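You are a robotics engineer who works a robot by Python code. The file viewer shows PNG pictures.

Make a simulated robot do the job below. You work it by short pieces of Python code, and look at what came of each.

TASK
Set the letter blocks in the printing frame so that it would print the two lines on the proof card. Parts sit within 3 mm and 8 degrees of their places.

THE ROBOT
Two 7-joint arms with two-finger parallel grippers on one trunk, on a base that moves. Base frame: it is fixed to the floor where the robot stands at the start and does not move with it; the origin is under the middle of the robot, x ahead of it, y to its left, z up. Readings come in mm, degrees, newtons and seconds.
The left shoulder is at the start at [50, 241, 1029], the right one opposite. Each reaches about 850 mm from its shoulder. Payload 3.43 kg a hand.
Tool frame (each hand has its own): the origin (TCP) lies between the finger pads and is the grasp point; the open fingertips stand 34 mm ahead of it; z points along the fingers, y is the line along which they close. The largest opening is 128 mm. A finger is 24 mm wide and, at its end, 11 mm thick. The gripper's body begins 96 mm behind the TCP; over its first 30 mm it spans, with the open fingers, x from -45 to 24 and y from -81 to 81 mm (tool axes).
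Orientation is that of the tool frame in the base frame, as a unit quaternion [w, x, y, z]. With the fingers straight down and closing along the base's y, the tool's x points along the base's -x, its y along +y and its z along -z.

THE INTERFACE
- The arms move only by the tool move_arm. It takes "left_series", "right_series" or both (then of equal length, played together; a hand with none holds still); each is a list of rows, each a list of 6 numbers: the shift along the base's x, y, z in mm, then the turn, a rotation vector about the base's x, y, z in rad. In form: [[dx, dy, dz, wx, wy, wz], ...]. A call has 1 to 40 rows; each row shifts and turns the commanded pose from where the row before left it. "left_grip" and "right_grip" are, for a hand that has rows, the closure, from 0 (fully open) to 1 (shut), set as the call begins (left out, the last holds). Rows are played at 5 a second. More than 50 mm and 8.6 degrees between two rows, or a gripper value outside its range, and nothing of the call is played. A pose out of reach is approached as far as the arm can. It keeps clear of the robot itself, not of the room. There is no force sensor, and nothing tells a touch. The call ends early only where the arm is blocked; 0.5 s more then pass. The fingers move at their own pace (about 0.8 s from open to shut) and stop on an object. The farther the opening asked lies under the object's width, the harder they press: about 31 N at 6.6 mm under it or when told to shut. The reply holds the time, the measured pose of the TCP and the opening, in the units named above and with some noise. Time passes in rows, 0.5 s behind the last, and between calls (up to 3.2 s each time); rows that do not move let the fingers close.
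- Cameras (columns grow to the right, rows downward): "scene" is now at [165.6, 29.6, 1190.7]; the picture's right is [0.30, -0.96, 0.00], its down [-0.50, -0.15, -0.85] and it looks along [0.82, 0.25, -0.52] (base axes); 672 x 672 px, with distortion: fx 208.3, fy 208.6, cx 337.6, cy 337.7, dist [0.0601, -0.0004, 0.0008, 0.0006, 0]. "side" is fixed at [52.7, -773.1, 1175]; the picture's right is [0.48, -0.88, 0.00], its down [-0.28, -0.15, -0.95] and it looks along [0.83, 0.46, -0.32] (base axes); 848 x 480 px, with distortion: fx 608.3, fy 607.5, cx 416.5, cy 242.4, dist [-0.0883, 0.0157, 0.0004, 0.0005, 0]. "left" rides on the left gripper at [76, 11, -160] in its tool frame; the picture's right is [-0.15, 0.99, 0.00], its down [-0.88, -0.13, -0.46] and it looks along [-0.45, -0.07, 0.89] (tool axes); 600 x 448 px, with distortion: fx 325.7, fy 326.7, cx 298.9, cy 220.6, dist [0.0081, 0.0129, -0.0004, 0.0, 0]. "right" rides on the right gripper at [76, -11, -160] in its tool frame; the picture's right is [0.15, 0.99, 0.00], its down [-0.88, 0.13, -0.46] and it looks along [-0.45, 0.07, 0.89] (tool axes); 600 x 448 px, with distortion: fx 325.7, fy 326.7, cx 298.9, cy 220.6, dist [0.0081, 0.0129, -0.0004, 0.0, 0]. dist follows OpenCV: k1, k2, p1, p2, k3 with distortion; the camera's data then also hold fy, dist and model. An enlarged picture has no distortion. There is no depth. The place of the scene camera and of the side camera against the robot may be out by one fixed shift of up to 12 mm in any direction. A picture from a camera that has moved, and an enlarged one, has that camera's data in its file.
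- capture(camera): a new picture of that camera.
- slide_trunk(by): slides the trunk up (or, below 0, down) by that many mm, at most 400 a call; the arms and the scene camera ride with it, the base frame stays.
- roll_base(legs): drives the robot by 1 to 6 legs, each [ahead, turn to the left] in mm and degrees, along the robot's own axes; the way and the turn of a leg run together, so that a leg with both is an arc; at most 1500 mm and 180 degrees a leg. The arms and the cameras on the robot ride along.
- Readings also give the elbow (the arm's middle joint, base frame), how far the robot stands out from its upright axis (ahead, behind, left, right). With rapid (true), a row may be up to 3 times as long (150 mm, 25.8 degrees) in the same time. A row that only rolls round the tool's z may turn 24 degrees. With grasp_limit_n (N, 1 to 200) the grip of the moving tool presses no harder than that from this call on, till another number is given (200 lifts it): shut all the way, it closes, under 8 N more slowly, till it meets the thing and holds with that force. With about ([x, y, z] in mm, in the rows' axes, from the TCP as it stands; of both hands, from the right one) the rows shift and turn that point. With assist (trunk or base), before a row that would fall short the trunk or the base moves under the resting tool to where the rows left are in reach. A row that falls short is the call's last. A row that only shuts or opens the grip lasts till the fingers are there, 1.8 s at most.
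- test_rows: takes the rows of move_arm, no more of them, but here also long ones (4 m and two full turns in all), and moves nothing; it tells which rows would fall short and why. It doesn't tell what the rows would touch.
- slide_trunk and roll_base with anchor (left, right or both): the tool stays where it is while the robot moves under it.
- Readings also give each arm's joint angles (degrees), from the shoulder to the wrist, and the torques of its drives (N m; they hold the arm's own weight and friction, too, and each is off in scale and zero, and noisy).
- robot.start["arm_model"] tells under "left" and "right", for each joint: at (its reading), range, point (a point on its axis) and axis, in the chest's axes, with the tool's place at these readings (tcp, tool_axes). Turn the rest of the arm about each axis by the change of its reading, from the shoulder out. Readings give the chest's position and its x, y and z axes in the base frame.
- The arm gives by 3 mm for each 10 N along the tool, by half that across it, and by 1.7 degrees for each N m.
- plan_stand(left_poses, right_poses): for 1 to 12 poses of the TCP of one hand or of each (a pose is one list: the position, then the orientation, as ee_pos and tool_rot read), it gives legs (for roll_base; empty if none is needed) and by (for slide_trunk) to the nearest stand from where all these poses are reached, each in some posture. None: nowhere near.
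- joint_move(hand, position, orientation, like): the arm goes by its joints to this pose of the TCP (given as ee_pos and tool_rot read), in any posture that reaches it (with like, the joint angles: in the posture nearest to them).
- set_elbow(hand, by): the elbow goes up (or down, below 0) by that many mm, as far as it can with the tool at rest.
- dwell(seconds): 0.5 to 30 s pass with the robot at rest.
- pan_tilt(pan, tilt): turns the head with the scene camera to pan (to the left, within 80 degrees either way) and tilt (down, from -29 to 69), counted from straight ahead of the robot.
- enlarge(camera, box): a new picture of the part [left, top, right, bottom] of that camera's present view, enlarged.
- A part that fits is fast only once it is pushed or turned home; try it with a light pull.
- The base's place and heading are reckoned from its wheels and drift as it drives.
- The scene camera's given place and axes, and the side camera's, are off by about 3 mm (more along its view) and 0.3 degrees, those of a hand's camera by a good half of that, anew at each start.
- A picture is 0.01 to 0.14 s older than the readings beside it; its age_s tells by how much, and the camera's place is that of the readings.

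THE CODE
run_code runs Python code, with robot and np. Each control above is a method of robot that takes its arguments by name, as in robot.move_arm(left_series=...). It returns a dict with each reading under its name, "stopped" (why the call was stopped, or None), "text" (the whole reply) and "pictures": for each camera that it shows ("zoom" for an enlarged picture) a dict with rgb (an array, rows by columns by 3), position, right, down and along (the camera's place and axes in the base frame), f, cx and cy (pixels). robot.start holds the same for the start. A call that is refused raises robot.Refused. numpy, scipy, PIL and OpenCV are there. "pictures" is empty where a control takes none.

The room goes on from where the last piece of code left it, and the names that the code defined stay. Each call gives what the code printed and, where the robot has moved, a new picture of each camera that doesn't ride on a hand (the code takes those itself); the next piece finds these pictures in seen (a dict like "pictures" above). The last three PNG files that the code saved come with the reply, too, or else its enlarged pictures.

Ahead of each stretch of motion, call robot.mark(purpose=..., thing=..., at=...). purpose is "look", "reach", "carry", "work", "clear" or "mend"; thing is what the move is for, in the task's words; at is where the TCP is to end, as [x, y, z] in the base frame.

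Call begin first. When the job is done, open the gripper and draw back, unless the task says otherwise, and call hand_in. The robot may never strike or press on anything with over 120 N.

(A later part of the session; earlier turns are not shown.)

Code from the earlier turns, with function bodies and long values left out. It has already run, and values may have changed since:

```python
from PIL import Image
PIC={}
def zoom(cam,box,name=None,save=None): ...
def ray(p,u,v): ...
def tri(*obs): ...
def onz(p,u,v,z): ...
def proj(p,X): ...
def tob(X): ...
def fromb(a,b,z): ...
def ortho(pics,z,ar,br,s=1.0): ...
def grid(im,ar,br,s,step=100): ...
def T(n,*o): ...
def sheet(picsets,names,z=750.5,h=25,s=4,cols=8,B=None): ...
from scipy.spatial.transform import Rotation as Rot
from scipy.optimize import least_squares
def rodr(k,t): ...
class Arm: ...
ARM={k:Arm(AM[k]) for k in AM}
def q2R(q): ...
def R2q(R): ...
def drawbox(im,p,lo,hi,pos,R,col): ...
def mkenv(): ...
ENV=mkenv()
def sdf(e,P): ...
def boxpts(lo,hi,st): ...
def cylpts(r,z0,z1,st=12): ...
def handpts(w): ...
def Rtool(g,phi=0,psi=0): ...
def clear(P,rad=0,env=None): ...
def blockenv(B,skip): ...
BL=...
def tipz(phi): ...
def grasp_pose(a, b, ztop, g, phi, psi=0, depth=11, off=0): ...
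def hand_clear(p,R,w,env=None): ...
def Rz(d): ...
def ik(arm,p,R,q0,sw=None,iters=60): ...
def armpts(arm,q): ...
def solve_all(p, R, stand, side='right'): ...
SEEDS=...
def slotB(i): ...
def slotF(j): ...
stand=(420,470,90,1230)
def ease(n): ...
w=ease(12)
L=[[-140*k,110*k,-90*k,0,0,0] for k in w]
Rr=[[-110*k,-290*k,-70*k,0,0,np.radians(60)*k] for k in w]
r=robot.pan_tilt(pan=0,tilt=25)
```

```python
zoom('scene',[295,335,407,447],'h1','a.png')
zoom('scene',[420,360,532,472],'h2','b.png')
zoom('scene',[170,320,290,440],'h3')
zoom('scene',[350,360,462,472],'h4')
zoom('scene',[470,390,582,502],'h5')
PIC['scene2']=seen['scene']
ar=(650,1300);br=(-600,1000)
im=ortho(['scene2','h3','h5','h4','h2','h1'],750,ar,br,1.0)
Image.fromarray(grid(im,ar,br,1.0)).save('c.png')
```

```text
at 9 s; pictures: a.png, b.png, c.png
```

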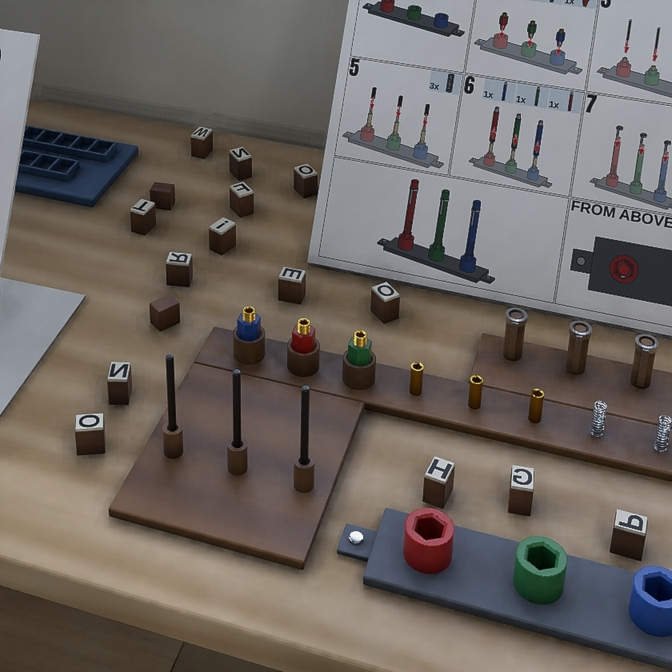

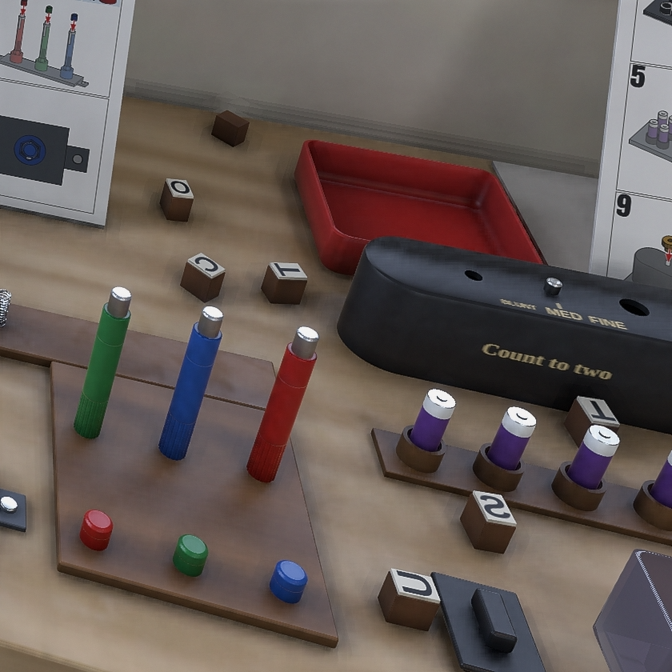

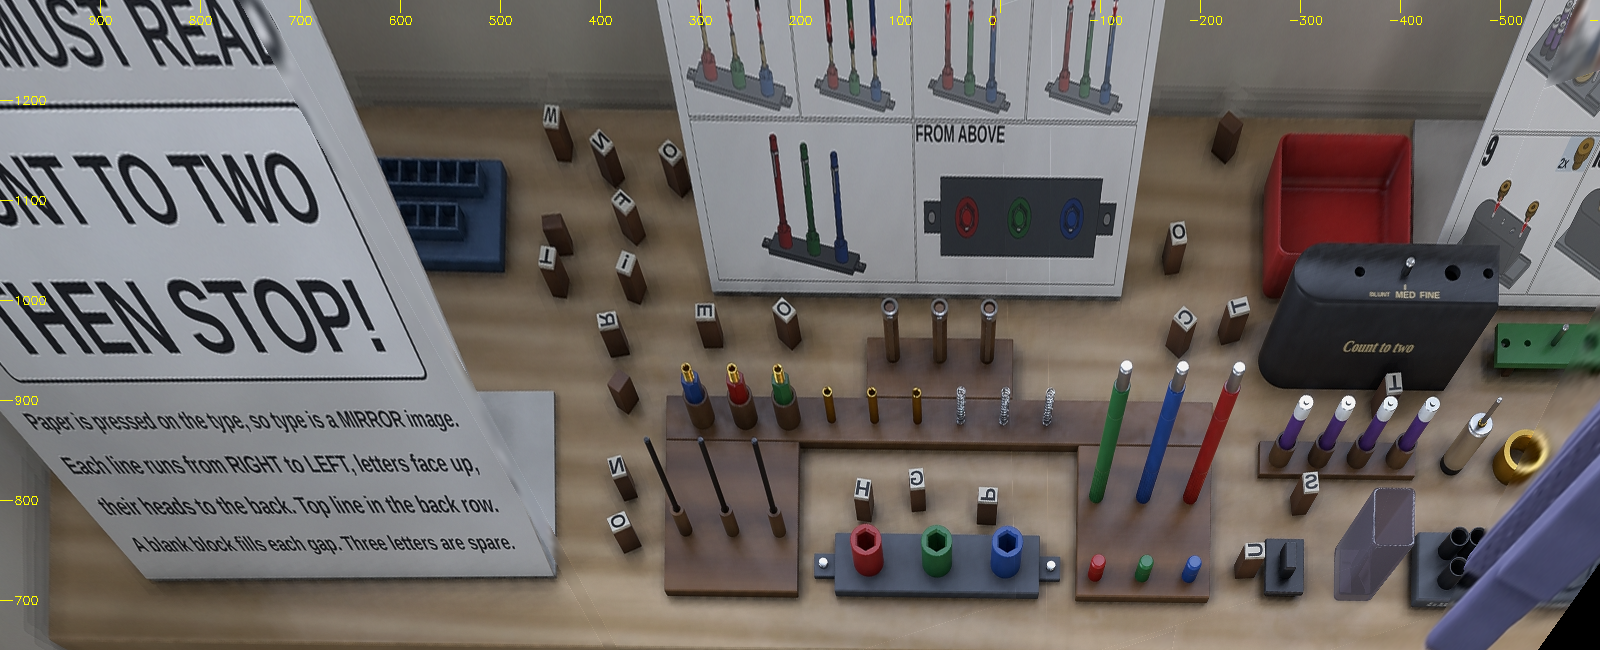

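```python
r=robot.capture(camera='right'); print(r['text']); print(r.keys())
p=r['pictures']['right'];PIC['rh0']=p
ST=robot.dwell.__self__ if False else None
print({k:v for k,v in p.items() if k!='rgb'})
z=zoom('right',[220,110,380,230],'rh0z')
print({k:v for k,v in z.items() if k!='rgb'},z['rgb'].shape)
pos=np.array([342.9,-329.8,1099.2]);R=q2R([0.0,-0.382,0.924,0.001])
im=z['rgb'].copy()
drawbox(im,z,(-12,16,0),(12,27,34),pos,R,(255,0,0));drawbox(im,z,(-12,-27,0),(12,-16,34),pos,R,(255,0,0))
Image.fromarray(np.hstack([z['rgb'],im])).save('a.png')
Image.fromarray(p['rgb']).save('b.png')
z=zoom('side',[20,80,180,200],'fs');im=z['rgb'].copy()
drawbox(im,z,(-12,16,0),(12,27,34),pos,R,(255,0,0));drawbox(im,z,(-12,-27,0),(12,-16,34),pos,R,(255,0,0))
Image.fromarray(im).save('c.png')
```

```text
taken
dict_keys(['stopped', 'text', 'taken', 'pictures'])
{'position': array([ 297.3, -390.9, 1260.1]), 'right': array([-0.8006,  0.5991,  0.0019]), 'down': array([0.5337, 0.7117, 0.4568]), 'along': array([ 0.2723,  0.3668, -0.8895]), 'f': 325.7, 'cx': 298.9, 'cy': 220.6, 'fy': 326.7, 'dist': array([ 0.0081,  0.0129, -0.0004,  0.    ,  0.    ]), 'model': 'radial', 'age_s': 0.015}
{'position': array([ 297.3, -390.9, 1260.1]), 'right': array([-0.8006,  0.5991,  0.0019]), 'down': array([0.5337, 0.7117, 0.4568]), 'along': array([ 0.2723,  0.3668, -0.8895]), 'f': 1218.1, 'cx': 295.8, 'cy': 411.7, 'age_s': 0.015} (447, 600, 3)
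at 9 s; pictures: a.png, b.png, c.png
```

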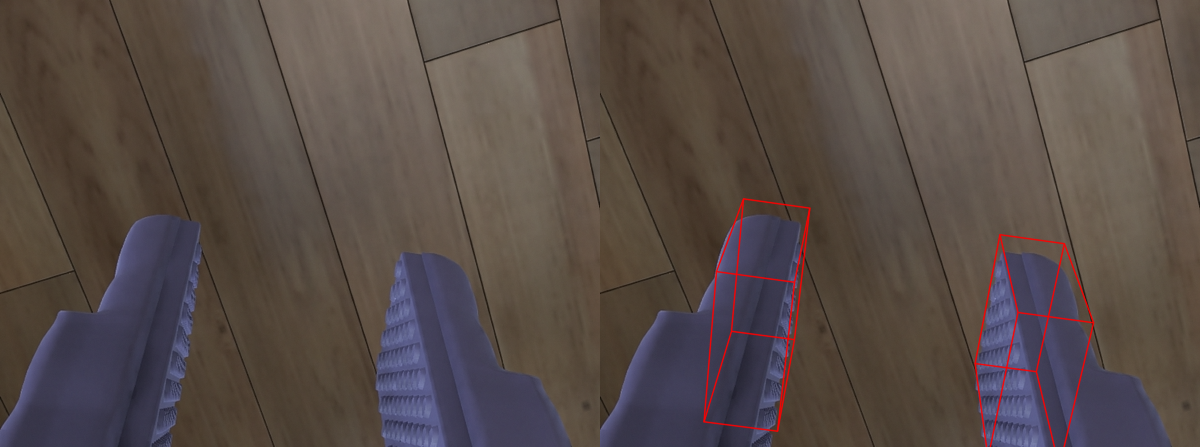

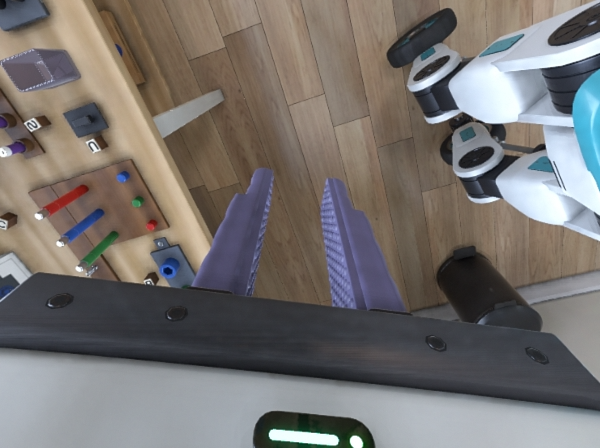

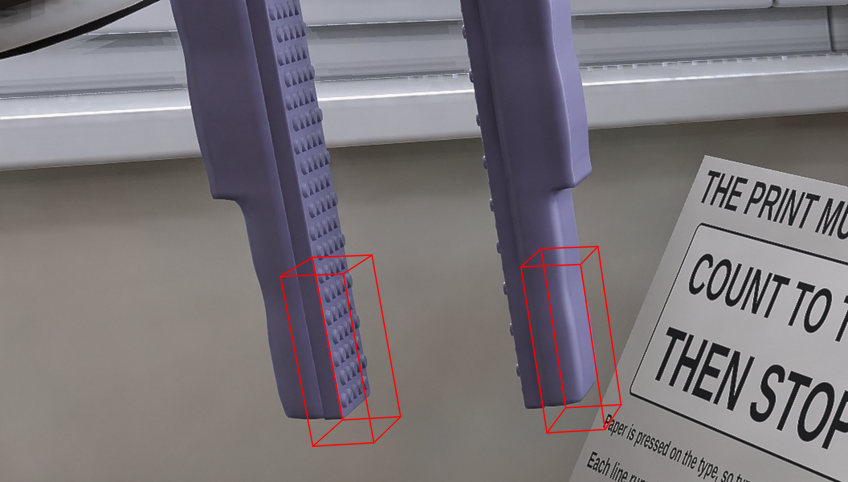

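```python
for u,v in [(392,45),(448,10),(420,25),(390,60)]:
    print([onz('rh0',u,v,z).round() for z in (90,180)])
for u,v in [(425,122),(408,85)]: print('ankle',[onz('rh0',u,v,z).round() for z in (300,450)])
zoom('right',[380,0,600,240],'legs','a.png')
print('leg',[tob(onz('scene2',u,v,0)) for u,v in [(437,586),(447,590),(452,583)]], [tob(onz('rh0',u,v,0)) for u,v in [(221,90),(224,100)]])
print('shelf',[tob(onz('scene2',u,v,z)) for u,v in [(470,541),(672,640)] for z in (200,300)])
arm=ARM['right']
def sim(path,stand,q,w=32,verbose=True,env=None):
    a0,b0,h,cz=stand; Rb=Rz(h); o=np.array([a0,b0,cz]); worst=(1e9,None); out=[]
    for p,R in path:
        q,e1,e2=ik(arm,Rb.T@(p-o),Rb.T@R,q)
        P,rad=armpts(arm,q); c=clear(P[:-3]@Rb.T+o,rad[:-3],env); f,bd=hand_clear(p,R,w,env)
        out.append((q,e1,e2,c,f,bd))
        if verbose: print(p.round(),q.round(),round(e1),c,f,bd,(Rb@arm.fk(q)[2][3]+o).round())
    return out
stand=(425,500,90,1211)
p0=np.array([425+329.8,500+342.9,1099.2]);g0=225+90
p1,R1=grasp_pose(1186,450,751,-4,-22); ph=p1-np.array([50,0,-120])
path=[(p0+(np.array([1040,560,1060])-p0)*t,Rtool(g0+(40-g0)*t,0)) for t in np.linspace(0,1,9)]
path+=[(np.array([1040,560,1060])+(ph-np.array([1040,560,1060]))*t,Rtool(40-44*t,-22*t)) for t in np.linspace(0,1,5)[1:]]
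path+=[(ph+(p1-ph)*t,R1) for t in (0.5,1)]
_=sim(path,stand,np.array([80.6,71.8,-53.0,122.0,-76.7,115.0,-172.5]))
```

```text
[array([  49., -229.,   90.]), array([  68., -242.,  180.])]
[array([-130., -208.,   90.]), array([ -97., -222.,  180.])]
[array([ -46., -224.,   90.]), array([ -19., -237.,  180.])]
[array([  74., -196.,   90.]), array([  92., -211.,  180.])]
ankle [array([113., -32., 300.]), array([142., -88., 450.])]
ankle [array([ 105., -148.,  300.]), array([ 135., -186.,  450.])]
leg [array([ 709.2, -217.5,    0. ]), array([ 712.3, -255.9,    0. ]), array([ 740.8, -279.6,    0. ])] [array([ 706.7, -252. ,    0. ]), array([ 710.6, -217.8,    0. ])]
shelf [array([ 811.4, -324.5,  200. ]), array([ 756.7, -292.5,  300. ]), array([ 783.5, -841.3,  200. ]), array([ 731.2, -765.6,  300. ])]
[ 755.  843. 1099.] [  82.   72.  -54.  122.  -77.  114. -171.] 2 (128.3, 'lwall') (79.3, 'lsill') (85.6, 'lwall') [ 956.  661. 1206.]
[ 790.  808. 1094.] [  81.   84.  -54.  127.  -74.  112. -146.] 0 (161.4, 'card') (98.0, 'card') (140.5, 'lwall') [ 973.  598. 1215.]
[ 826.  772. 1089.] [  80.   97.  -55.  129.  -73.  108. -121.] 0 (169.3, 'card') (71.7, 'card') (172.7, 'lwall') [ 976.  531. 1226.]
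[ 862.  737. 1084.] [ 79. 109. -57. 130. -72. 105. -97.] 0 (178.4, 'card') (58.2, 'card') (186.1, 'lwall') [ 964.  466. 1238.]
[ 897.  701. 1080.] [ 78. 121. -59. 130. -72. 101. -75.] 0 (188.7, 'card') (53.1, 'card') (183.1, 'card') [ 941.  411. 1251.]
[ 933.  666. 1075.] [ 77. 130. -63. 127. -73.  98. -53.] 0 (202.0, 'card') (51.0, 'card') (178.2, 'card') [ 914.  370. 1263.]
[ 969.  631. 1070.] [ 75. 138. -67. 123. -74.  95. -31.] 0 (214.4, 'card') (63.3, 'card') (173.4, 'card') [ 888.  343. 1275.]
[1004.  595. 1065.] [ 73. 143. -70. 117. -74.  92.  -8.] 0 (225.7, 'card') (89.2, 'card') (169.6, 'sill') [ 869.  327. 1287.]
[1040.  560. 1060.] [ 70. 146. -74. 110. -73.  89.  16.] 0 (232.8, 'card') (123.0, 'card') (149.6, 'sill') [ 857.  321. 1298.]
[1061.  533. 1018.] [ 84. 146. -83. 111. -86.  87.  24.] 21 (205.1, 'card') (106.7, 'sill') (116.9, 'sill') [ 856.  305. 1237.]
[1082.  505.  976.] [ 84. 146. -92. 112. -92.  74.  31.] 56 (189.5, 'card') (94.9, 'sill') (93.6, 'sill') [ 856.  305. 1237.]
[1102.  478.  934.] [  56.  146. -106.  110.  -84.   36.   43.] 20 (176.7, 'card') (93.0, 'sill') (77.7, 'sill') [ 855.  344. 1346.]
[1123.  451.  892.] [  54.  142. -116.  107. -102.   26.   71.] 0 (147.5, 'card') (95.0, 'sill') (43.2, 'sill') [ 870.  355. 1340.]
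[1148.  451.  832.] [  62.  133. -125.   97. -107.   22.   75.] 0 (112.0, 'sill') (67.9, 'frame') (3.4, 'sill') [ 906.  370. 1293.]
[1173.  451.  772.] [  72.  122. -139.   83. -104.   16.   74.] 0 (81.9, 'sill') (34.4, 'frame') (15.8, 'sill') [ 935.  399. 1244.]
at 9 s; pictures: a.png
```

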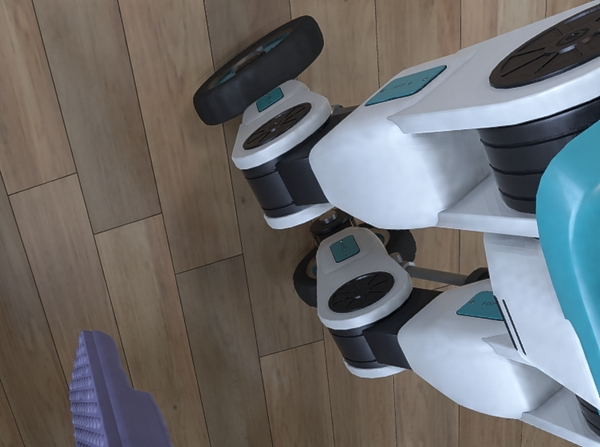

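```python
robot.mark(purpose="reach", thing="letter blocks and printing frame", at=list(fromb(758,831,1099).round()))
r=robot.roll_base(legs=[[100,0],[606,71.7]])
print(r['text'])
ST=r
r=robot.pan_tilt(pan=-70,tilt=22); ST=r
x,y,h=r['robot x, y, heading']; print(tob([x,y,0]),h+18.3, tob(r['chest position']))
r=robot.capture(camera='right');PIC['rh1']=r['pictures']['right'];Image.fromarray(PIC['rh1']['rgb']).save('a.png')
```

```text
t: 13.5
left_ee_pos: [370.1, 720.4, 1057.3]
left_tool_rot: [0.0, -0.581, 0.814, 0.0]
left_gripper_width: 127.8
left_joint angles: [93.4, 75.5, -74.8, 132.5, 103.4, -102.9, 58.7]
left_joint torques: [5.95, 0.51, 4.15, -3.26, 0.06, 0.03, 0.09]
left_elbow: [90.6, 637.2, 1220.7]
right_ee_pos: [971.6, 545.3, 1099.2]
right_tool_rot: [0.0, 0.847, -0.532, -0.001]
right_gripper_width: 32.0
right_joint angles: [80.7, 71.8, -53.1, 122.0, -76.7, 115.1, -172.5]
right_joint torques: [8.03, 1.24, 5.42, -1.52, -0.09, 0.09, -0.02]
right_elbow: [1105.1, 307.5, 1203.2]
trunk travel left (down, up): [-382.0, 19.0]
robot x, y, heading: [550.1, 324.9, 71.1]
stands out: [406.0, 280.0, 600.0, 600.0]
chest position: [549.5, 326.3, 1209.7]
chest axes: [[0.3255, 0.9456, 0.0], [-0.9456, 0.3255, 0.0001], [0.0, -0.0001, 1.0]]
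head pan, tilt: [0.0, 25.0]
cut short: leg 2
[420.2 481.4   0. ] 89.39999999999999 [ 419.2  482.5 1209.7]
at 15 s; pictures: scene, side, a.png
```

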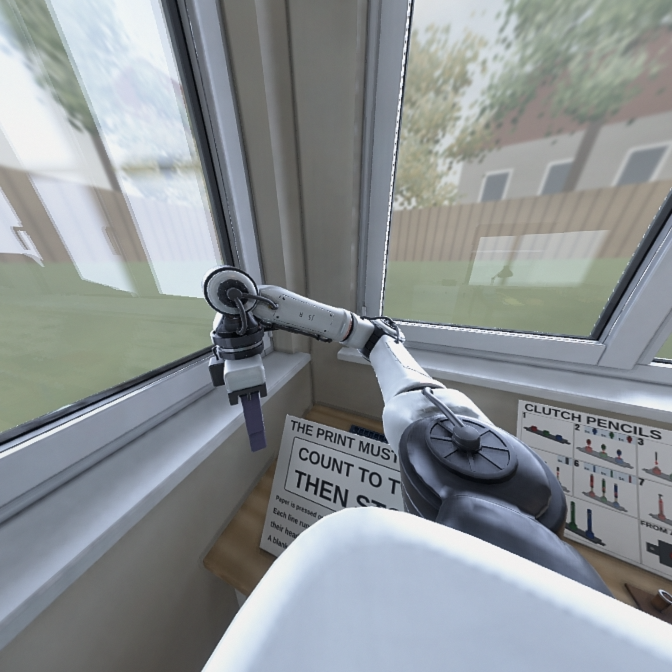

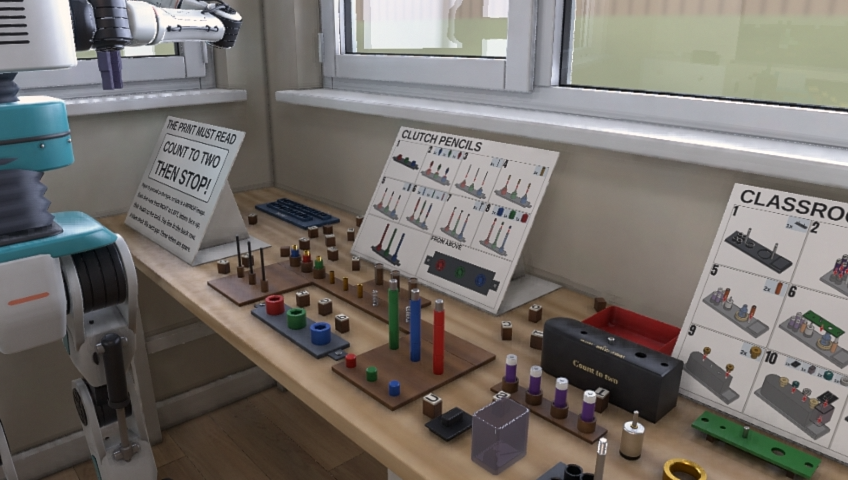

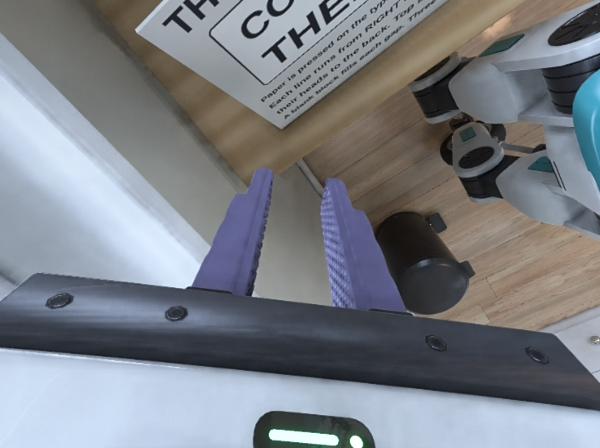

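```python
zoom('side',[0,150,260,480],'hip','a.png')
zoom('right',[380,0,600,240],'legs2','b.png')
zoom('scene',[190,400,330,600],'cardv','c.png')
print(ST['text'])
print('card BL corner',tob(onz('rh1',283,129,723)),'card TL',tob(onz('rh1',135,28,987)))
print('edge',[tob(onz('rh1',u,v,723)) for u,v in [(280,170),(350,125),(420,78),(520,10)]])
print('bench corner',tob(onz(seen['scene'],205,562,723)), 'sill end', tob(onz(seen['scene'],338,351,1030)))
```

```text
t: 15.3
left_ee_pos: [370.0, 720.5, 1057.3]
left_tool_rot: [0.0, -0.581, 0.814, 0.0]
left_gripper_width: 127.8
left_joint angles: [93.4, 75.6, -74.8, 132.6, 103.4, -102.9, 58.7]
left_joint torques: [6.22, -0.22, 4.08, -3.1, 0.04, 0.02, 0.11]
left_elbow: [90.6, 637.2, 1220.7]
right_ee_pos: [971.6, 545.7, 1099.2]
right_tool_rot: [0.0, 0.847, -0.532, -0.001]
right_gripper_width: 32.0
right_joint angles: [80.7, 71.8, -53.1, 122.0, -76.7, 115.1, -172.5]
right_joint torques: [7.57, 1.74, 5.58, -1.29, -0.05, -0.01, 0.03]
right_elbow: [1105.1, 307.5, 1203.2]
trunk travel left (down, up): [-382.0, 19.0]
robot x, y, heading: [550.1, 325.1, 71.1]
stands out: [406.0, 280.0, 600.0, 600.0]
chest position: [549.5, 326.5, 1209.7]
chest axes: [[0.3253, 0.9456, 0.0], [-0.9456, 0.3253, 0.0], [0.0, 0.0, 1.0]]
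head pan, tilt: [-69.9, 22.1]
card BL corner [741.6 863.4 723. ] card TL [895.9 860.6 987. ]
edge [array([691.2, 910.5, 723. ]), array([681. , 774.1, 723. ]), array([674.3, 652.8, 723. ]), array([666.6, 506. , 723. ])]
bench corner [685.  967.2 723. ] sill end [1220.4  833.  1030. ]
at 15 s; pictures: a.png, b.png, c.png
```

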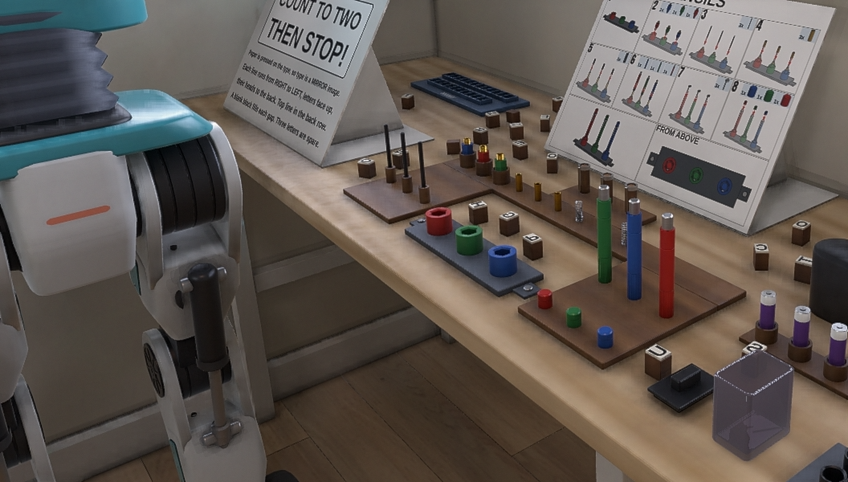

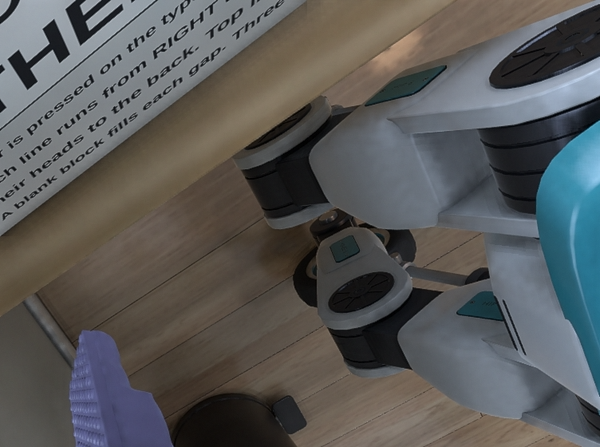

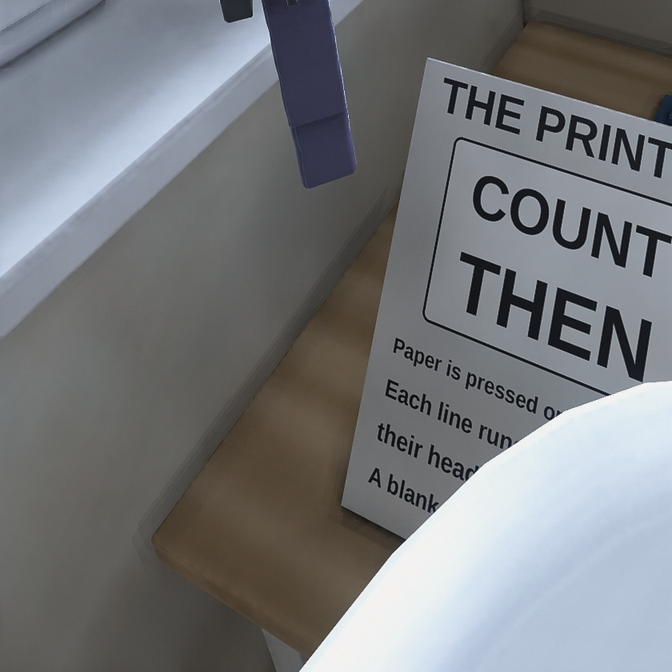

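```python
def stand_of(r):
    c=tob(r['chest position']); ax=np.array(r['chest axes'])[0]; return (c[0],c[1],np.degrees(np.arctan2(ax[1],ax[0]))+18.3,c[2])
stand=stand_of(ST);print(stand)
def swivel(q):
    P=arm.fk(q)[2];S,E,W=P[1],P[3],P[5];n=(W-S)/np.linalg.norm(W-S)
    up=np.array([0,0,1.])-n*n[2];up/=np.linalg.norm(up);sd=np.cross(n,up);e=E-S
    return np.degrees(np.arctan2(e@sd,e@up))
def iksw(p,R,stand,sig,flip=False):
    a0,b0,h,cz=stand; Rb=Rz(h); o=np.array([a0,b0,cz]); pc=Rb.T@(p-o);Rc=Rb.T@R
    S=np.array([50,-241.1,0]);W=pc-236*Rc[:,2];d=np.linalg.norm(W-S);n=(W-S)/d
    L1=np.hypot(310,20);L2=np.hypot(300,20)
    if d>=L1+L2-0.5: return None
    x=(d*d+L1*L1-L2*L2)/(2*d);rr=np.sqrt(L1*L1-x*x)
    up=np.array([0,0,1.])-n*n[2];up/=np.linalg.norm(up);sd=np.cross(n,up)
    s=np.radians(sig);E=S+n*x+rr*(np.cos(s)*up+np.sin(s)*sd)
    # elbow angle
    from scipy.optimize import brentq
    f=lambda t: np.hypot(20-20*np.cos(t)+300*np.sin(t),310+300*np.cos(t)+20*np.sin(t))-d
    q4=brentq(f,np.radians(7.6),np.radians(175))
    E0=np.array([20,0,-310.]);W0=E0+np.array([-20*np.cos(q4)+300*np.sin(q4),0,-300*np.cos(q4)-20*np.sin(q4)])
    Ru=Rot.align_vectors([W-S,E-S],[W0,E0])[0].as_matrix()
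    return Ru,np.degrees(q4),Rc,Rb@E+o
# zero-pose axes
_,R00,P0,A0=arm.fk([0]*7);print(A0.round(2))
def iksw2(p,R,stand,sig,flip=False):
    s=iksw(p,R,stand,sig)
    if s is None: return None,None
    Ru,q4,Rc,E=s
    sg=A0.round()
    # Ru = R(A0[0],q1)R(A0[1],q2)R(A0[2],q3)
    e=Rot.from_matrix(Ru).as_euler('YXZ',degrees=True)
    cands=[e,np.array([e[0]+180,180-e[1],e[2]+180])]
    qs=[(np.array([c[0]*sg[0][1],c[1]*sg[1][0],c[2]*sg[2][2]])+180)%360-180 for c in cands]
    def marg(q,i0): return np.minimum(q-arm.rng[i0:i0+3,0],arm.rng[i0:i0+3,1]-q).min()
    qa=max(qs,key=lambda q:marg(q,0))
    Rw=(Ru@rodr(sg[3],np.radians(q4))).T@Rc@R00.T
    ax6='Y' if abs(sg[5][1])>0.5 else 'X'
    e=Rot.from_matrix(Rw).as_euler('Z'+ax6+'Z',degrees=True)
    ws=[(np.array([c[0]*sg[4][2],c[1]*sg[5].sum(),c[2]*sg[6][2]])+180)%360-180 for c in [e,np.array([e[0]+180,-e[1],e[2]+180])]]
    qw=[w for w in ws if (w[1]<0)==flip][0]
    return np.r_[qa,q4,qw],E
qn=np.array(ST['right_joint angles']);print(swivel(qn))
print(iksw2(tob(ST['right_ee_pos']),Rz(18.3)@q2R(ST['right_tool_rot']),stand,swivel(qn)))
def show(nm,p,R,stand,sigs=(-60,-30,0,30,60,90)):
    print(nm)
    for s in sigs:
        q,E=iksw2(p,R,stand,s)
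        if q is None: print('  far');break
        P,rad=armpts(arm,q);a0,b0,h,cz=stand; c=clear(P[:-3]@Rz(h).T+[a0,b0,cz],rad[:-3])
        m=np.minimum(q-arm.rng[:,0],arm.rng[:,1]-q)
        print('  ',s,q.round(),'marg',m.min().round(),E.round(),c)
show('look',np.array([1050,580,1060.]),Rtool(0),stand)
show('W',*grasp_pose(1186,450,751,-4,-25),stand)
show('B10',*grasp_pose(*slotB(10),760,-1.4,-25),stand)
show('O1',*grasp_pose(1152,331,751,128,22),stand)
show('B11',*grasp_pose(*slotB(11),760,88.6,22),stand)
show('T2',*grasp_pose(991,654,751,-57,0),stand)
show('O2',*grasp_pose(991,216,751,-45,0),stand)
show('N2',*grasp_pose(834,385,751,-78,0),stand)
```

```text
(np.float64(419.2), np.float64(482.5), np.float64(89.31604608947978), np.float64(1209.7))
[[ 0. -1.  0.]
 [-1.  0. -0.]
 [ 0.  0. -1.]
 [ 0. -1.  0.]
 [ 0. -0. -1.]
 [-0. -1.  0.]
 [ 0. -0. -1.]]
107.73338627149235
(array([  80.96425265,   71.4288374 ,  -53.41335214,  121.78268329,
        -76.88360404,  115.05888004, -172.34312283]), array([ 950.96820014,  640.57404782, 1203.57652428]))
look
   -60 [125.  25.  83. 105.  61.  74. -39.] marg 39.0 [ 813.  750. 1367.] (174.6, 'lwall')
   -30 [150.  24.  91. 105.  36.  56. -22.] marg 20.0 [ 806.  664. 1449.] (242.4, 'window')
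   0 [176.  26.  99. 105.  -0.  49.   7.] marg -6.0 [ 814.  549. 1479.] (241.6, 'window')
   30 [ 22. 149. -75. 105. -36.  56.  36.] marg -2.0 [ 835.  436. 1449.] (239.5, 'window')
   60 [ 49. 142. -71. 105. -61.  74.  54.] marg 5.0 [ 864.  355. 1367.] (236.6, 'window')
   90 [ 79. 135. -72. 105. -80.  97.  62.] marg 12.0 [ 892.  327. 1254.] (205.3, 'card')
W
   -60 [ 83.  63. 137.  86. 124.  41. -81.] marg 10.0 [ 946.  649. 1179.] (92.5, 'sill')
   -30 [ 131.   76.  113.   86.  120.   23. -102.] marg 34.0 [ 967.  574. 1241.] (90.4, 'sill')
   0 [  33.  106. -124.   86.  160.    7. -166.] marg 4.0 [ 962.  477. 1264.] (90.9, 'sill')
   30 [  72.  120. -138.   86. -122.   18.   93.] marg 9.0 [ 934.  384. 1241.] (93.7, 'sill')
   60 [  95.  135. -134.   86. -122.   36.   69.] marg 12.0 [ 889.  320. 1179.] (91.9, 'card')
   90 [ -65.   33.   56.   86. -131.   53.   52.] marg 1.0 [ 839.  303. 1094.] (62.8, 'card')
B10
   -60 [ 88.  24. 131.  87. 109.  28. -36.] marg 16.0 [ 803.  805. 1185.] (42.8, 'card')
   -30 [104.  39. 145.  87. 108.   8. -57.] marg 2.0 [ 867.  759. 1249.] (68.4, 'card')
   0 [ -61.  124.  -24.   87. -105.   13.  134.] marg 5.0 [ 926.  680. 1272.] (80.3, 'card')
   30 [ -43.  105.  -19.   87. -111.   33.  117.] marg 23.0 [ 963.  589. 1249.] (84.0, 'card')
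   60 [ 110.   96. -150.   87. -123.   52.  103.] marg -3.0 [ 970.  510. 1185.] (82.0, 'card')
   90 [ -37.   65.   21.   87. -136.   68.   88.] marg 28.0 [ 944.  465. 1099.] (48.9, 'card')
O1
   -60 [ 78.  72. 140.  79.  93.  30. 165.] marg 7.0 [ 960.  607. 1177.] (75.2, 'sill')
   -30 [ -24.   99.  -93.   79.   55.   11. -180.] marg -8.0 [ 970.  536. 1236.] (74.2, 'sill')
   0 [  49.  109. -141.   79.  -67.   14.  -79.] marg 6.0 [ 957.  448. 1257.] (75.6, 'sill')
   30 [  75.  124. -141.   79.  -97.   33.  -72.] marg 6.0 [ 923.  364. 1236.] (79.0, 'sill')
   60 [  95.  138. -132.   79. -114.   52.  -80.] marg 9.0 [ 877.  309. 1177.] (83.5, 'sill')
   90 [ -66.   31.   60.   79. -131.   68.  -92.] marg -0.0 [ 833.  297. 1097.] (87.9, 'card')
B11
  far
T2
   -60 [ 92.  26. 130. 104. 100.  50.  13.] marg 17.0 [ 815.  799. 1206.] (41.8, 'card')
   -30 [112.  43. 138. 104.  83.  26.  12.] marg 9.0 [ 883.  736. 1279.] (55.0, 'card')
   0 [-43. 120. -43. 104.  -0.   7.  78.] marg 23.0 [ 938.  634. 1305.] (61.0, 'card')
   30 [  9. 106. -72. 104. -83.  26. 144.] marg 28.0 [ 964.  522. 1279.] (62.0, 'card')
   60 [  85.  111. -127.  104. -100.   50.  143.] marg 20.0 [ 955.  429. 1206.] (58.1, 'card')
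   90 [ 120.  128. -139.  104. -114.   73.  135.] marg 8.0 [ 913.  380. 1106.] (41.3, 'card')
O2
   -60 [ 99. 100. 119.  79.  83.  53. -43.] marg 28.0 [ 962.  456. 1189.] (129.9, 'card')
   -30 [ 66. 116. 174.  79.  53.  35. -33.] marg -27.0 [ 936.  391. 1248.] (147.4, 'pcard')
   0 [  69.  135. -164.   79.   -0.   26.    1.] marg -17.0 [ 882.  320. 1270.] (153.1, 'pcard')
   30 [  78.  152. -147.   79.  -53.   35.   35.] marg -5.0 [ 814.  262. 1248.] (158.0, 'pcard')
   60 [  92.  166. -128.   79.  -83.   53.   46.] marg -19.0 [ 750.  233. 1189.] (160.5, 'pcard')
   90 [ -72.    6.   73.   79. -106.   72.   44.] marg -6.0 [ 708.  240. 1107.] (160.0, 'pcard')
N2
   -60 [ 98.  79. 132. 128. 125.  52. -52.] marg 15.0 [ 968.  573. 1203.] (30.2, 'card')
   -30 [  36.  109. -151.  128.  132.   30.  -78.] marg -4.0 [ 956.  457. 1276.] (48.8, 'card')
   0 [  59.  134. -156.  128. -180.   17. -142.] marg -16.0 [ 888.  339. 1302.] (62.0, 'card')
   30 [  73.  158. -150.  128. -132.   30.  154.] marg -11.0 [ 785.  253. 1276.] (72.6, 'card')
   60 [ -92.    1.   40.  128. -125.   52.  128.] marg -26.0 [ 673.  219. 1203.] (78.9, 'card')
   90 [ -71.  -17.   57.  128. -129.   74.  110.] marg -5.0 [ 583.  248. 1103.] (78.8, 'card')
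at 15 s; pictures: none, as the robot has not moved
```

```python
KEY=[('W',grasp_pose(1186,450,751,-4,-25)),('B10w',grasp_pose(*slotB(10),760,-1.4,-25)),('O1',grasp_pose(1152,331,751,-52,-28)),('B11',grasp_pose(*slotB(11),760,-91.4,0)),('B9',grasp_pose(*slotB(9),760,-91.4,0)),('B5',grasp_pose(*slotB(5),760,-91.4,0)),('B0',grasp_pose(*slotB(0),760,-91.4,0)),('F9',grasp_pose(*slotF(9),760,-91.4,0)),('F2',grasp_pose(*slotF(2),760,-91.4,0)),('T2',grasp_pose(991,654,751,-57,0)),('T1',grasp_pose(1045,453,751,86,0)),('E',grasp_pose(989,297,751,0,0)),('O2',grasp_pose(991,216,751,-45,0)),('sp2',grasp_pose(920,379,751,55,0)),('N2',grasp_pose(834,385,751,-78,0)),('O3',grasp_pose(781,383,751,20,-10))]
ENVA=[e for e in ENV if e[0] in ('card','pcard','ccard','sill','wall','lwall','lsill','window','pier','cardfin')]
def feas(p,R,stand,s):
    q,E=iksw2(p,R,stand,s)
    if q is None: return ' '
    P,rad=armpts(arm,q);a0,b0,h,cz=stand; c=clear(P[:-3]@Rz(h).T+[a0,b0,cz],rad[:-3],ENVA)[0]
    m=np.minimum(q-arm.rng[:,0],arm.rng[:,1]-q)[[0,1,2,4,5]].min()
    if c<20: return 'x'
    if m<3: return '.'
    return str(min(9,int(m//5)))
sigs=list(range(-120,161,10))
def table(stand,keys=KEY):
    print('stand',stand,' sig -120..160; 0 at |'); print(' '*6+''.join('|' if s==0 else ('+' if s%60==0 else ' ') for s in sigs))
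    for n,(p,R) in keys: print('%-6s'%n+''.join(feas(p,R,stand,s) for s in sigs))
table((420,482,89.3,1225));table((425,400,90,1225));table((425,300,90,1225));table((400,560,60,1200))
```

```text
stand (420, 482, 89.3, 1225)  sig -120..160; 0 at |
      +     +     |     +     +    
W     xxx111112575.11011210.133xxxx
B10w  xxxx53210....0124834554xxxxxx
O1    xxx0....26720...0111..121.xxx
B11   x7765421........28999877xxxxx
B9    x67654320........9777876xxxxx
B5    xx654332110025995210234xxxxxx
B0    xx4433222346886432223323xxxxx
F9    xx7654321....1124945677xxxxxx
F2    xx6543322223788853322224xxxxx
T2    xxxx4322111136788521113xxxxxx
T1    xx222223568743222210..123xxxx
E     xx.....................13432.
O2    xx..1671...............12432.
sp2   xxxxx.27830............22221.
N2    xxxxx..50....................
O3    xxx.252......................
stand (425, 400, 90, 1225)  sig -120..160; 0 at |
      +     +     |     +     +    
W     xxx322111230.44211112123210xx
B10w  xxxxx4310........398764xxxxxx
O1    xxx2211112488421111211220...x
B11   77875320.......14799988776xxx
B9    67865421........379998876xxxx
B5    x67654321.....0115556776xxxxx
B0    xx654332211248985221124554xxx
F9    xx7764320........4999876xxxxx
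F2    xx76543221012479952013465xxxx
T2    xxxxx4321...12358911346xxxxxx
T1    xxx333233457776433221012432xx
E     xx...026841....0.......13321.
O2    xx.....................13432.
sp2   xxxxx1125573.2111......13321.
N2    ........331............1.....
O3    .x.....1.....................
stand (425, 300, 90, 1225)  sig -120..160; 0 at |
      +     +     |     +     +    
W     xxx433210...259931..134321...
B10w  xxxxx431........2589875xxxxxx
O1    xxx432110..0389520..12320....
B11                                
B9                                 
B5    67875421.......0379998876xxxx
B0    x67654321.....11165567765542x
F9    8887532........24799988886420
F2    xx7754321........399987654xxx
T2    xxxxx4320........0799876xxxxx
T1    xxx5433221125788742211344332.
E     xxx2222347776432210...023321.
O2    xxx00125563110010......23321.
sp2   xxxxxx111233.3643211..023321.
N2    12210.........120......1221..
O3    .............................
stand (400, 560, 60, 1200)  sig -120..160; 0 at |
      +     +     |     +     +    
W     xxx654321....23589.2455432xxx
B10w  xxxxx3320........14876xxxxxxx
O1    xxx654321...024693.235421..xx
B11   67777542........24698877xxxxx
B9    x67775420.......1369987xxxxxx
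B5    xx7775421........269987xxxxxx
B0    xx7865421........06998765xxxx
F9    xx4455421........258987xxxxxx
F2    xxx565421.........499875xxxxx
T2    xxxxx2320.....00..2898xxxxxxx
T1    xxx65433211134689952134543xxx
E     xxx44444456677665443211243210
O2    xxx33334568875433332111233220
sp2   xxxxx3333345.666543310123210.
N2    343222222341.1443220...13210.
O3    xxx....02321...........1.....
at 15 s; pictures: none, as the robot has not moved
```

```python
al=ARM['left'];q=al.q0.copy();d=np.array([314.6-431.6,298.4-204.2,1056.8-1211.1-(952.8-1029.6)])
for t in np.linspace(0,1,41)[1:]: q,e1,e2=ik(al,al.tcp+t*d,al.R0,q)
print('left min-norm',q.round(1),' actual [93.4,75.6,-74.8,132.7,103.5,-102.9,58.7]')
table((400,500,60,1225));table((405,560,45,1225));table((410,460,72,1225))
```

```text
left min-norm [  85.6   74.7  -66.3  132.2  102.5 -105.    59. ]  actual [93.4,75.6,-74.8,132.7,103.5,-102.9,58.7]
stand (400, 500, 60, 1225)  sig -120..160; 0 at |
      +     +     |     +     +    
W     xxx65421.........4877654320xx
B10w  xxxxx332........0358865xxxxxx
O1    xxx64321.........98765321...x
B11                                
B9                                 
B5    67777532........14799887xxxxx
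B0    x67765320........379987665xxx
F9    65556542........146898877xxxx
F2    xx5555320........26998765xxxx
T2    xxxxx222.........148987xxxxxx
T1    xxx654321....12345256676543xx
E     xxx4433222247787532222234322.
O2    xx43332234588854322321134432.
sp2   xxxxx2211002.678742100234321.
N2    1232110.......2431....123320.
O3    .......................110...
stand (405, 560, 45, 1225)  sig -120..160; 0 at |
      +     +     |     +     +    
W     xxx55431.........3787654321xx
B10w  xxxxx1120.......0357875xxxxxx
O1    xxx56431.........48865421...x
B11                                
B9                                 
B5    66666642........2468988776xxx
B0    x55665320.......1369988765xxx
F9    555555420.......1468888886420
F2    xx3334420........2589876xxxxx
T2    xxxxx.01.........147987xxxxxx
T1    xxx444320........0599876543xx
E     xxx6543210.02358971.23565332.
O2    xx65433211113689732112455432.
sp2   xxxxx3210....235892.23454321.
N2    ..12321......145660..1234321.
O3    ..10..................01111..
stand (410, 460, 72, 1225)  sig -120..160; 0 at |
      +     +     |     +     +    
W     xxx543210...024880.13443210.x
B10w  xxxxx432.........368765xxxxxx
O1    xxx433210...13693..123320...x
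B11                                
B9    77886531........257998877xxxx
B5    x77765320.......04899877xxxxx
B0    xx7754321........299987654xxx
F9    x66675320.......13699877xxxxx
F2    xx6664321........08998765xxxx
T2    xxxxx4310.........49987xxxxxx
T1    xxx543321101358895210235432xx
E     xxx33223456776432221..124321.
O2    xx21112467742211210...023432.
sp2   xxxxx2111234.47532110.123321.
N2    32110....01...11.......12210.
O3    .............................
at 15 s; pictures: none, as the robot has not moved
```

```python
DM=np.array([3.8,-1.9,-4])
def torob(Xb,stand): return Rz(stand[2]).T@(np.array(Xb,float)-[stand[0],stand[1],0])
def ray_rob(nm,u,v,ax,val,map=False):
    o,d=ray(PIC[nm] if isinstance(nm,str) else nm,u,v); o=Rz(18.3)@o+(DM if map else 0); d=Rz(18.3)@d
    o=torob(o,stand); d=Rz(stand[2]).T@d
    return (o+d*(val-o[ax])/d[ax]).round()
for u,v in [(242,180),(212,125),(250,400),(232,300)]: print('side',[ray_rob('hip',u,v,0,x,True) for x in (-60,0,80)])
for n,u,v in [('hipcap',560,48),('hip front',490,80),('thigh front',420,132),('thigh',385,112),('knee',235,155),('kneecap',280,125)]: print(n,[ray_rob('legs2',u,v,1,y) for y in (-170,-190)])
for u,v in [(537,200),(560,140),(600,95)]: print('teal',[ray_rob('legs2',u,v,2,z) for z in (780,950,1000)])
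```

```text
side [array([ -60., -206.,  748.]), array([   0., -223.,  725.]), array([  80., -245.,  696.])]
side [array([ -60., -181.,  831.]), array([  -0., -196.,  814.]), array([  80., -216.,  790.])]
side [array([ -60., -169.,  414.]), array([   0., -184.,  374.]), array([  80., -203.,  321.])]
side [array([ -60., -168.,  579.]), array([   0., -183.,  547.]), array([  80., -202.,  506.])]
hipcap [array([ -50., -170.,  709.]), array([ -18., -190.,  759.])]
hip front [array([ -15., -170.,  682.]), array([  14., -190.,  734.])]
thigh front [array([  50., -170.,  691.]), array([  73., -190.,  742.])]
thigh [array([  29., -170.,  593.]), array([  53., -190.,  654.])]
knee [array([ 122., -170.,  382.]), array([ 138., -190.,  462.])]
kneecap [array([  61., -170.,  393.]), array([  82., -190.,  472.])]
teal [array([  36., -107.,  780.]), array([ 129., -208.,  950.]), array([ 157., -237., 1000.])]
teal [array([  11., -139.,  780.]), array([ 113., -229.,  950.]), array([ 143., -255., 1000.])]
teal [array([ -19., -153.,  780.]), array([  94., -237.,  950.]), array([ 127., -262., 1000.])]
at 15 s; pictures: none, as the robot has not moved
```

```python
from scipy.interpolate import PchipInterpolator
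RB=Rz(18.3)   # odometry -> bench-aligned odometry frame
def cur(r=None):
    r=r or ST
    return RB@np.array(r['right_ee_pos']),RB@q2R(r['right_tool_rot'])
def angles(R):
    y=R[:,1]; g=np.degrees(np.arctan2(y[0],-y[1]))
    f=lambda v: Rot.from_matrix(Rtool(*v)@R.T).as_rotvec()
    return least_squares(f,[g,0,0]).x
def mkpath(W,vmax=42,wmax=8.0,acc=0.3,vend=None):
    # W: list of [a,b,z,g,phi,psi]; smooth curve through them, eased in and out
    W=np.array(W,float)
    def cost(D): return np.maximum(np.linalg.norm(D[:,:3],axis=1)/vmax,np.linalg.norm(D[:,3:],axis=1)/wmax)
    s=np.r_[0,np.cumsum(np.maximum(cost(np.diff(W,axis=0)),1e-3))]
    f=PchipInterpolator(s,W); u=np.linspace(0,s[-1],600); X=f(u)
    c=np.r_[0,np.cumsum(cost(np.diff(X,axis=0)))]; L=c[-1]
    v=np.minimum(1,np.minimum(np.sqrt(2*acc*np.maximum(c,1e-4)),np.sqrt(2*(vend or acc)*np.maximum(L-c,1e-4))))
    t=np.r_[0,np.cumsum(np.diff(c)/((v[1:]+v[:-1])/2))]
    n=max(1,int(np.ceil(t[-1])))
    return f(np.interp(np.linspace(0,t[-1],n+1),t,u))
def rows_of(X):
    rows=[]
    for x0,x1 in zip(X[:-1],X[1:]):
        dR=Rtool(*x1[3:])@Rtool(*x0[3:]).T
        rows.append([float(v) for v in np.r_[RB.T@(x1[:3]-x0[:3]),RB.T@Rot.from_matrix(dR).as_rotvec()]])
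    return rows
MAP={'t':DM.copy(),'yaw':0.0}   # map -> bench-aligned odometry
def m2o(X): return np.array(X,float)@Rz(MAP['yaw']).T+MAP['t']
def o2m(X): return (np.array(X,float)-MAP['t'])@Rz(MAP['yaw'])
def check(X,w=32,skip=(),q=None,verbose=False,held=False):
    env=ENV+blockenv(BL,skip); Rm=Rz(MAP['yaw']); st=stand_of(ST); Rb=Rz(st[2]); o=np.array([st[0],st[1],st[3]])
    q=np.array(ST['right_joint angles']) if q is None else q; res=[]
    for i,x in enumerate(X):
        R=Rtool(*x[3:]); f,bd=hand_clear(o2m(x[:3]),Rm.T@R,w,env)
        q,e1,e2=ik(arm,Rb.T@(x[:3]-o),Rb.T@R,q); P,rad=armpts(arm,q); c=clear(o2m(P[:-3]@Rb.T+o),rad[:-3],ENVA)
        hb=clear(o2m(boxpts((-9,-11,20),(9,11,48),6)@R.T+x[:3]),0,env) if held else (99,None)
        res.append((f,bd,c,hb))
        if verbose: print(i,x.round(),f,bd,c,q.round(),'sig',round(swivel(q)),round(e1))
    out=[min([(r[k][0],r[k][1],i) for i,r in enumerate(res)],key=lambda v:v[0]) for k in range(4)]
    print('rows',len(X)-1,'fingers',out[0],'body',out[1],'arm',out[2],('held',out[3]) if held else '','q',q.round(),'sig',round(swivel(q)))
    return out
def now(gref=None):
    p,R=cur(); an=angles(R)
    if gref is not None: an[0]=(an[0]-gref+180)%360-180+gref
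    return np.r_[p,an]
x0=now(314);print(x0)
X1=mkpath([x0,[900,735,1075,190,0,0],[1040,590,1020,45,0,0]],wmax=8.4,acc=0.4)
check(X1,verbose=False)
pW,RW=grasp_pose(1190,448,747,-4,-27)
X2=mkpath([X1[-1],[1075,490,920,5,-18,0],np.r_[pW-70*RW[:,2],-4,-27,0],np.r_[pW,-4,-27,0]])
print(len(X1),len(X2))
r=robot.test_rows(right_series=rows_of(X1[::2])+rows_of(np.vstack([X1[::2][-1],X2[2::2]])));print(r['text'])
_=check(np.vstack([X1,X2])[::3],verbose=True,skip=['W'])
```

```text
[ 7.51116111e+02  8.23176553e+02  1.09920000e+03  3.14034157e+02
  9.70169915e-02 -6.09363619e-02]
rows 35 fingers (47.0, 'card', 20) body (104.1, 'lwall', 0) arm (146.4, 'lwall', 0)  q [ 74. 135. -78. 109. -79.  87.  19.] sig 81
36 15
right hand would fall short: row 20, 21, 22, 23, 24 (row 20: joint 2 at its end (1 is at the shoulder); short by 31.0 mm and 10.0 degrees; another posture of the arm reaches the last pose; with assist the robot looks for a place from which the rows are in reach)
0 [ 751.  823. 1099.  314.    0.   -0.] (97.6, 'lsill') (104.1, 'lwall') (146.4, 'lwall') [  83.   72.  -55.  122.  -77.  114. -171.] sig 107 2
1 [ 770.  815. 1097.  300.    0.   -0.] (108.9, 'lsill') (123.3, 'lwall') (156.5, 'lwall') [  82.   76.  -55.  122.  -76.  114. -162.] sig 106 0
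2 [ 801.  799. 1094.  275.    0.   -0.] (95.9, 'card') (148.5, 'lwall') (164.4, 'card') [  81.   84.  -56.  123.  -76.  112. -144.] sig 104 0
3 [ 832.  781. 1089.  250.    0.   -0.] (73.9, 'card') (164.3, 'lwall') (168.2, 'card') [  81.   91.  -57.  123.  -76.  110. -126.] sig 102 0
4 [ 861.  763. 1084.  225.    0.   -0.] (61.3, 'card') (163.7, 'lwall') (172.9, 'card') [  79.   99.  -58.  123.  -76.  107. -109.] sig 100 0
5 [ 889.  743. 1078.  200.    0.   -0.] (55.1, 'card') (175.8, 'lwall') (178.4, 'card') [ 78. 105. -59. 122. -77. 105. -91.] sig 97 0
6 [ 916.  723. 1071.  175.    0.    0.] (49.1, 'card') (178.6, 'card') (184.5, 'card') [ 77. 112. -61. 121. -77. 102. -74.] sig 95 0
7 [ 941.  700. 1063.  151.    0.    0.] (47.0, 'card') (170.9, 'card') (191.5, 'card') [ 76. 118. -64. 120. -77.  99. -57.] sig 92 0
8 [ 966.  677. 1055.  126.    0.    0.] (51.4, 'card') (162.2, 'card') (199.8, 'card') [ 75. 123. -67. 118. -78.  96. -39.] sig 89 0
9 [ 990.  651. 1045.  101.    0.    0.] (66.5, 'card') (154.1, 'card') (207.4, 'card') [ 74. 128. -70. 116. -78.  93. -21.] sig 86 0
10 [1013.  625. 1034.   76.    0.    0.] (85.3, 'card') (147.7, 'sill') (214.0, 'card') [ 74. 132. -74. 113. -79.  90.  -4.] sig 83 0
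11 [1034.  598. 1023.   52.    0.    0.] (106.0, 'card') (127.3, 'sill') (219.6, 'card') [ 73. 135. -77. 110. -79.  86.  14.] sig 81 0
12 [1040.  590. 1020.   45.    0.    0.] (112.7, 'card') (123.4, 'sill') (221.0, 'card') [ 73. 135. -78. 109. -79.  86.  19.] sig 80 0
13 [1041.  570. 1009.   36.   -3.    0.] (115.3, 'card') (124.4, 'sill') (226.8, 'card') [ 74. 141. -82. 112. -81.  81.  26.] sig 79 0
14 [1057.  520.  961.   15.  -12.    0.] (126.4, 'sill') (111.6, 'card') (187.7, 'card') [ 71. 146. -94. 118. -90.  61.  45.] sig 68 24
15 [ 1.107e+03  4.650e+02  8.760e+02 -1.000e+00 -2.400e+01  0.000e+00] (93.8, 'sp1') (60.1, 'sill') (114.6, 'card') [  75.  146. -115.  112. -118.   43.   72.] sig 59 0
16 [1165.  449.  788.   -4.  -27.    0.] (11.1, 'N1') (22.4, 'sill') (91.7, 'card') [  89.  136. -132.   91. -127.   35.   77.] sig 57 0
rows 16 fingers (11.1, 'N1', 16) body (22.4, 'sill', 16) arm (91.7, 'card', 16)  q [  89.  136. -132.   91. -127.   35.   77.] sig 57
at 15 s; pictures: scene, side
```

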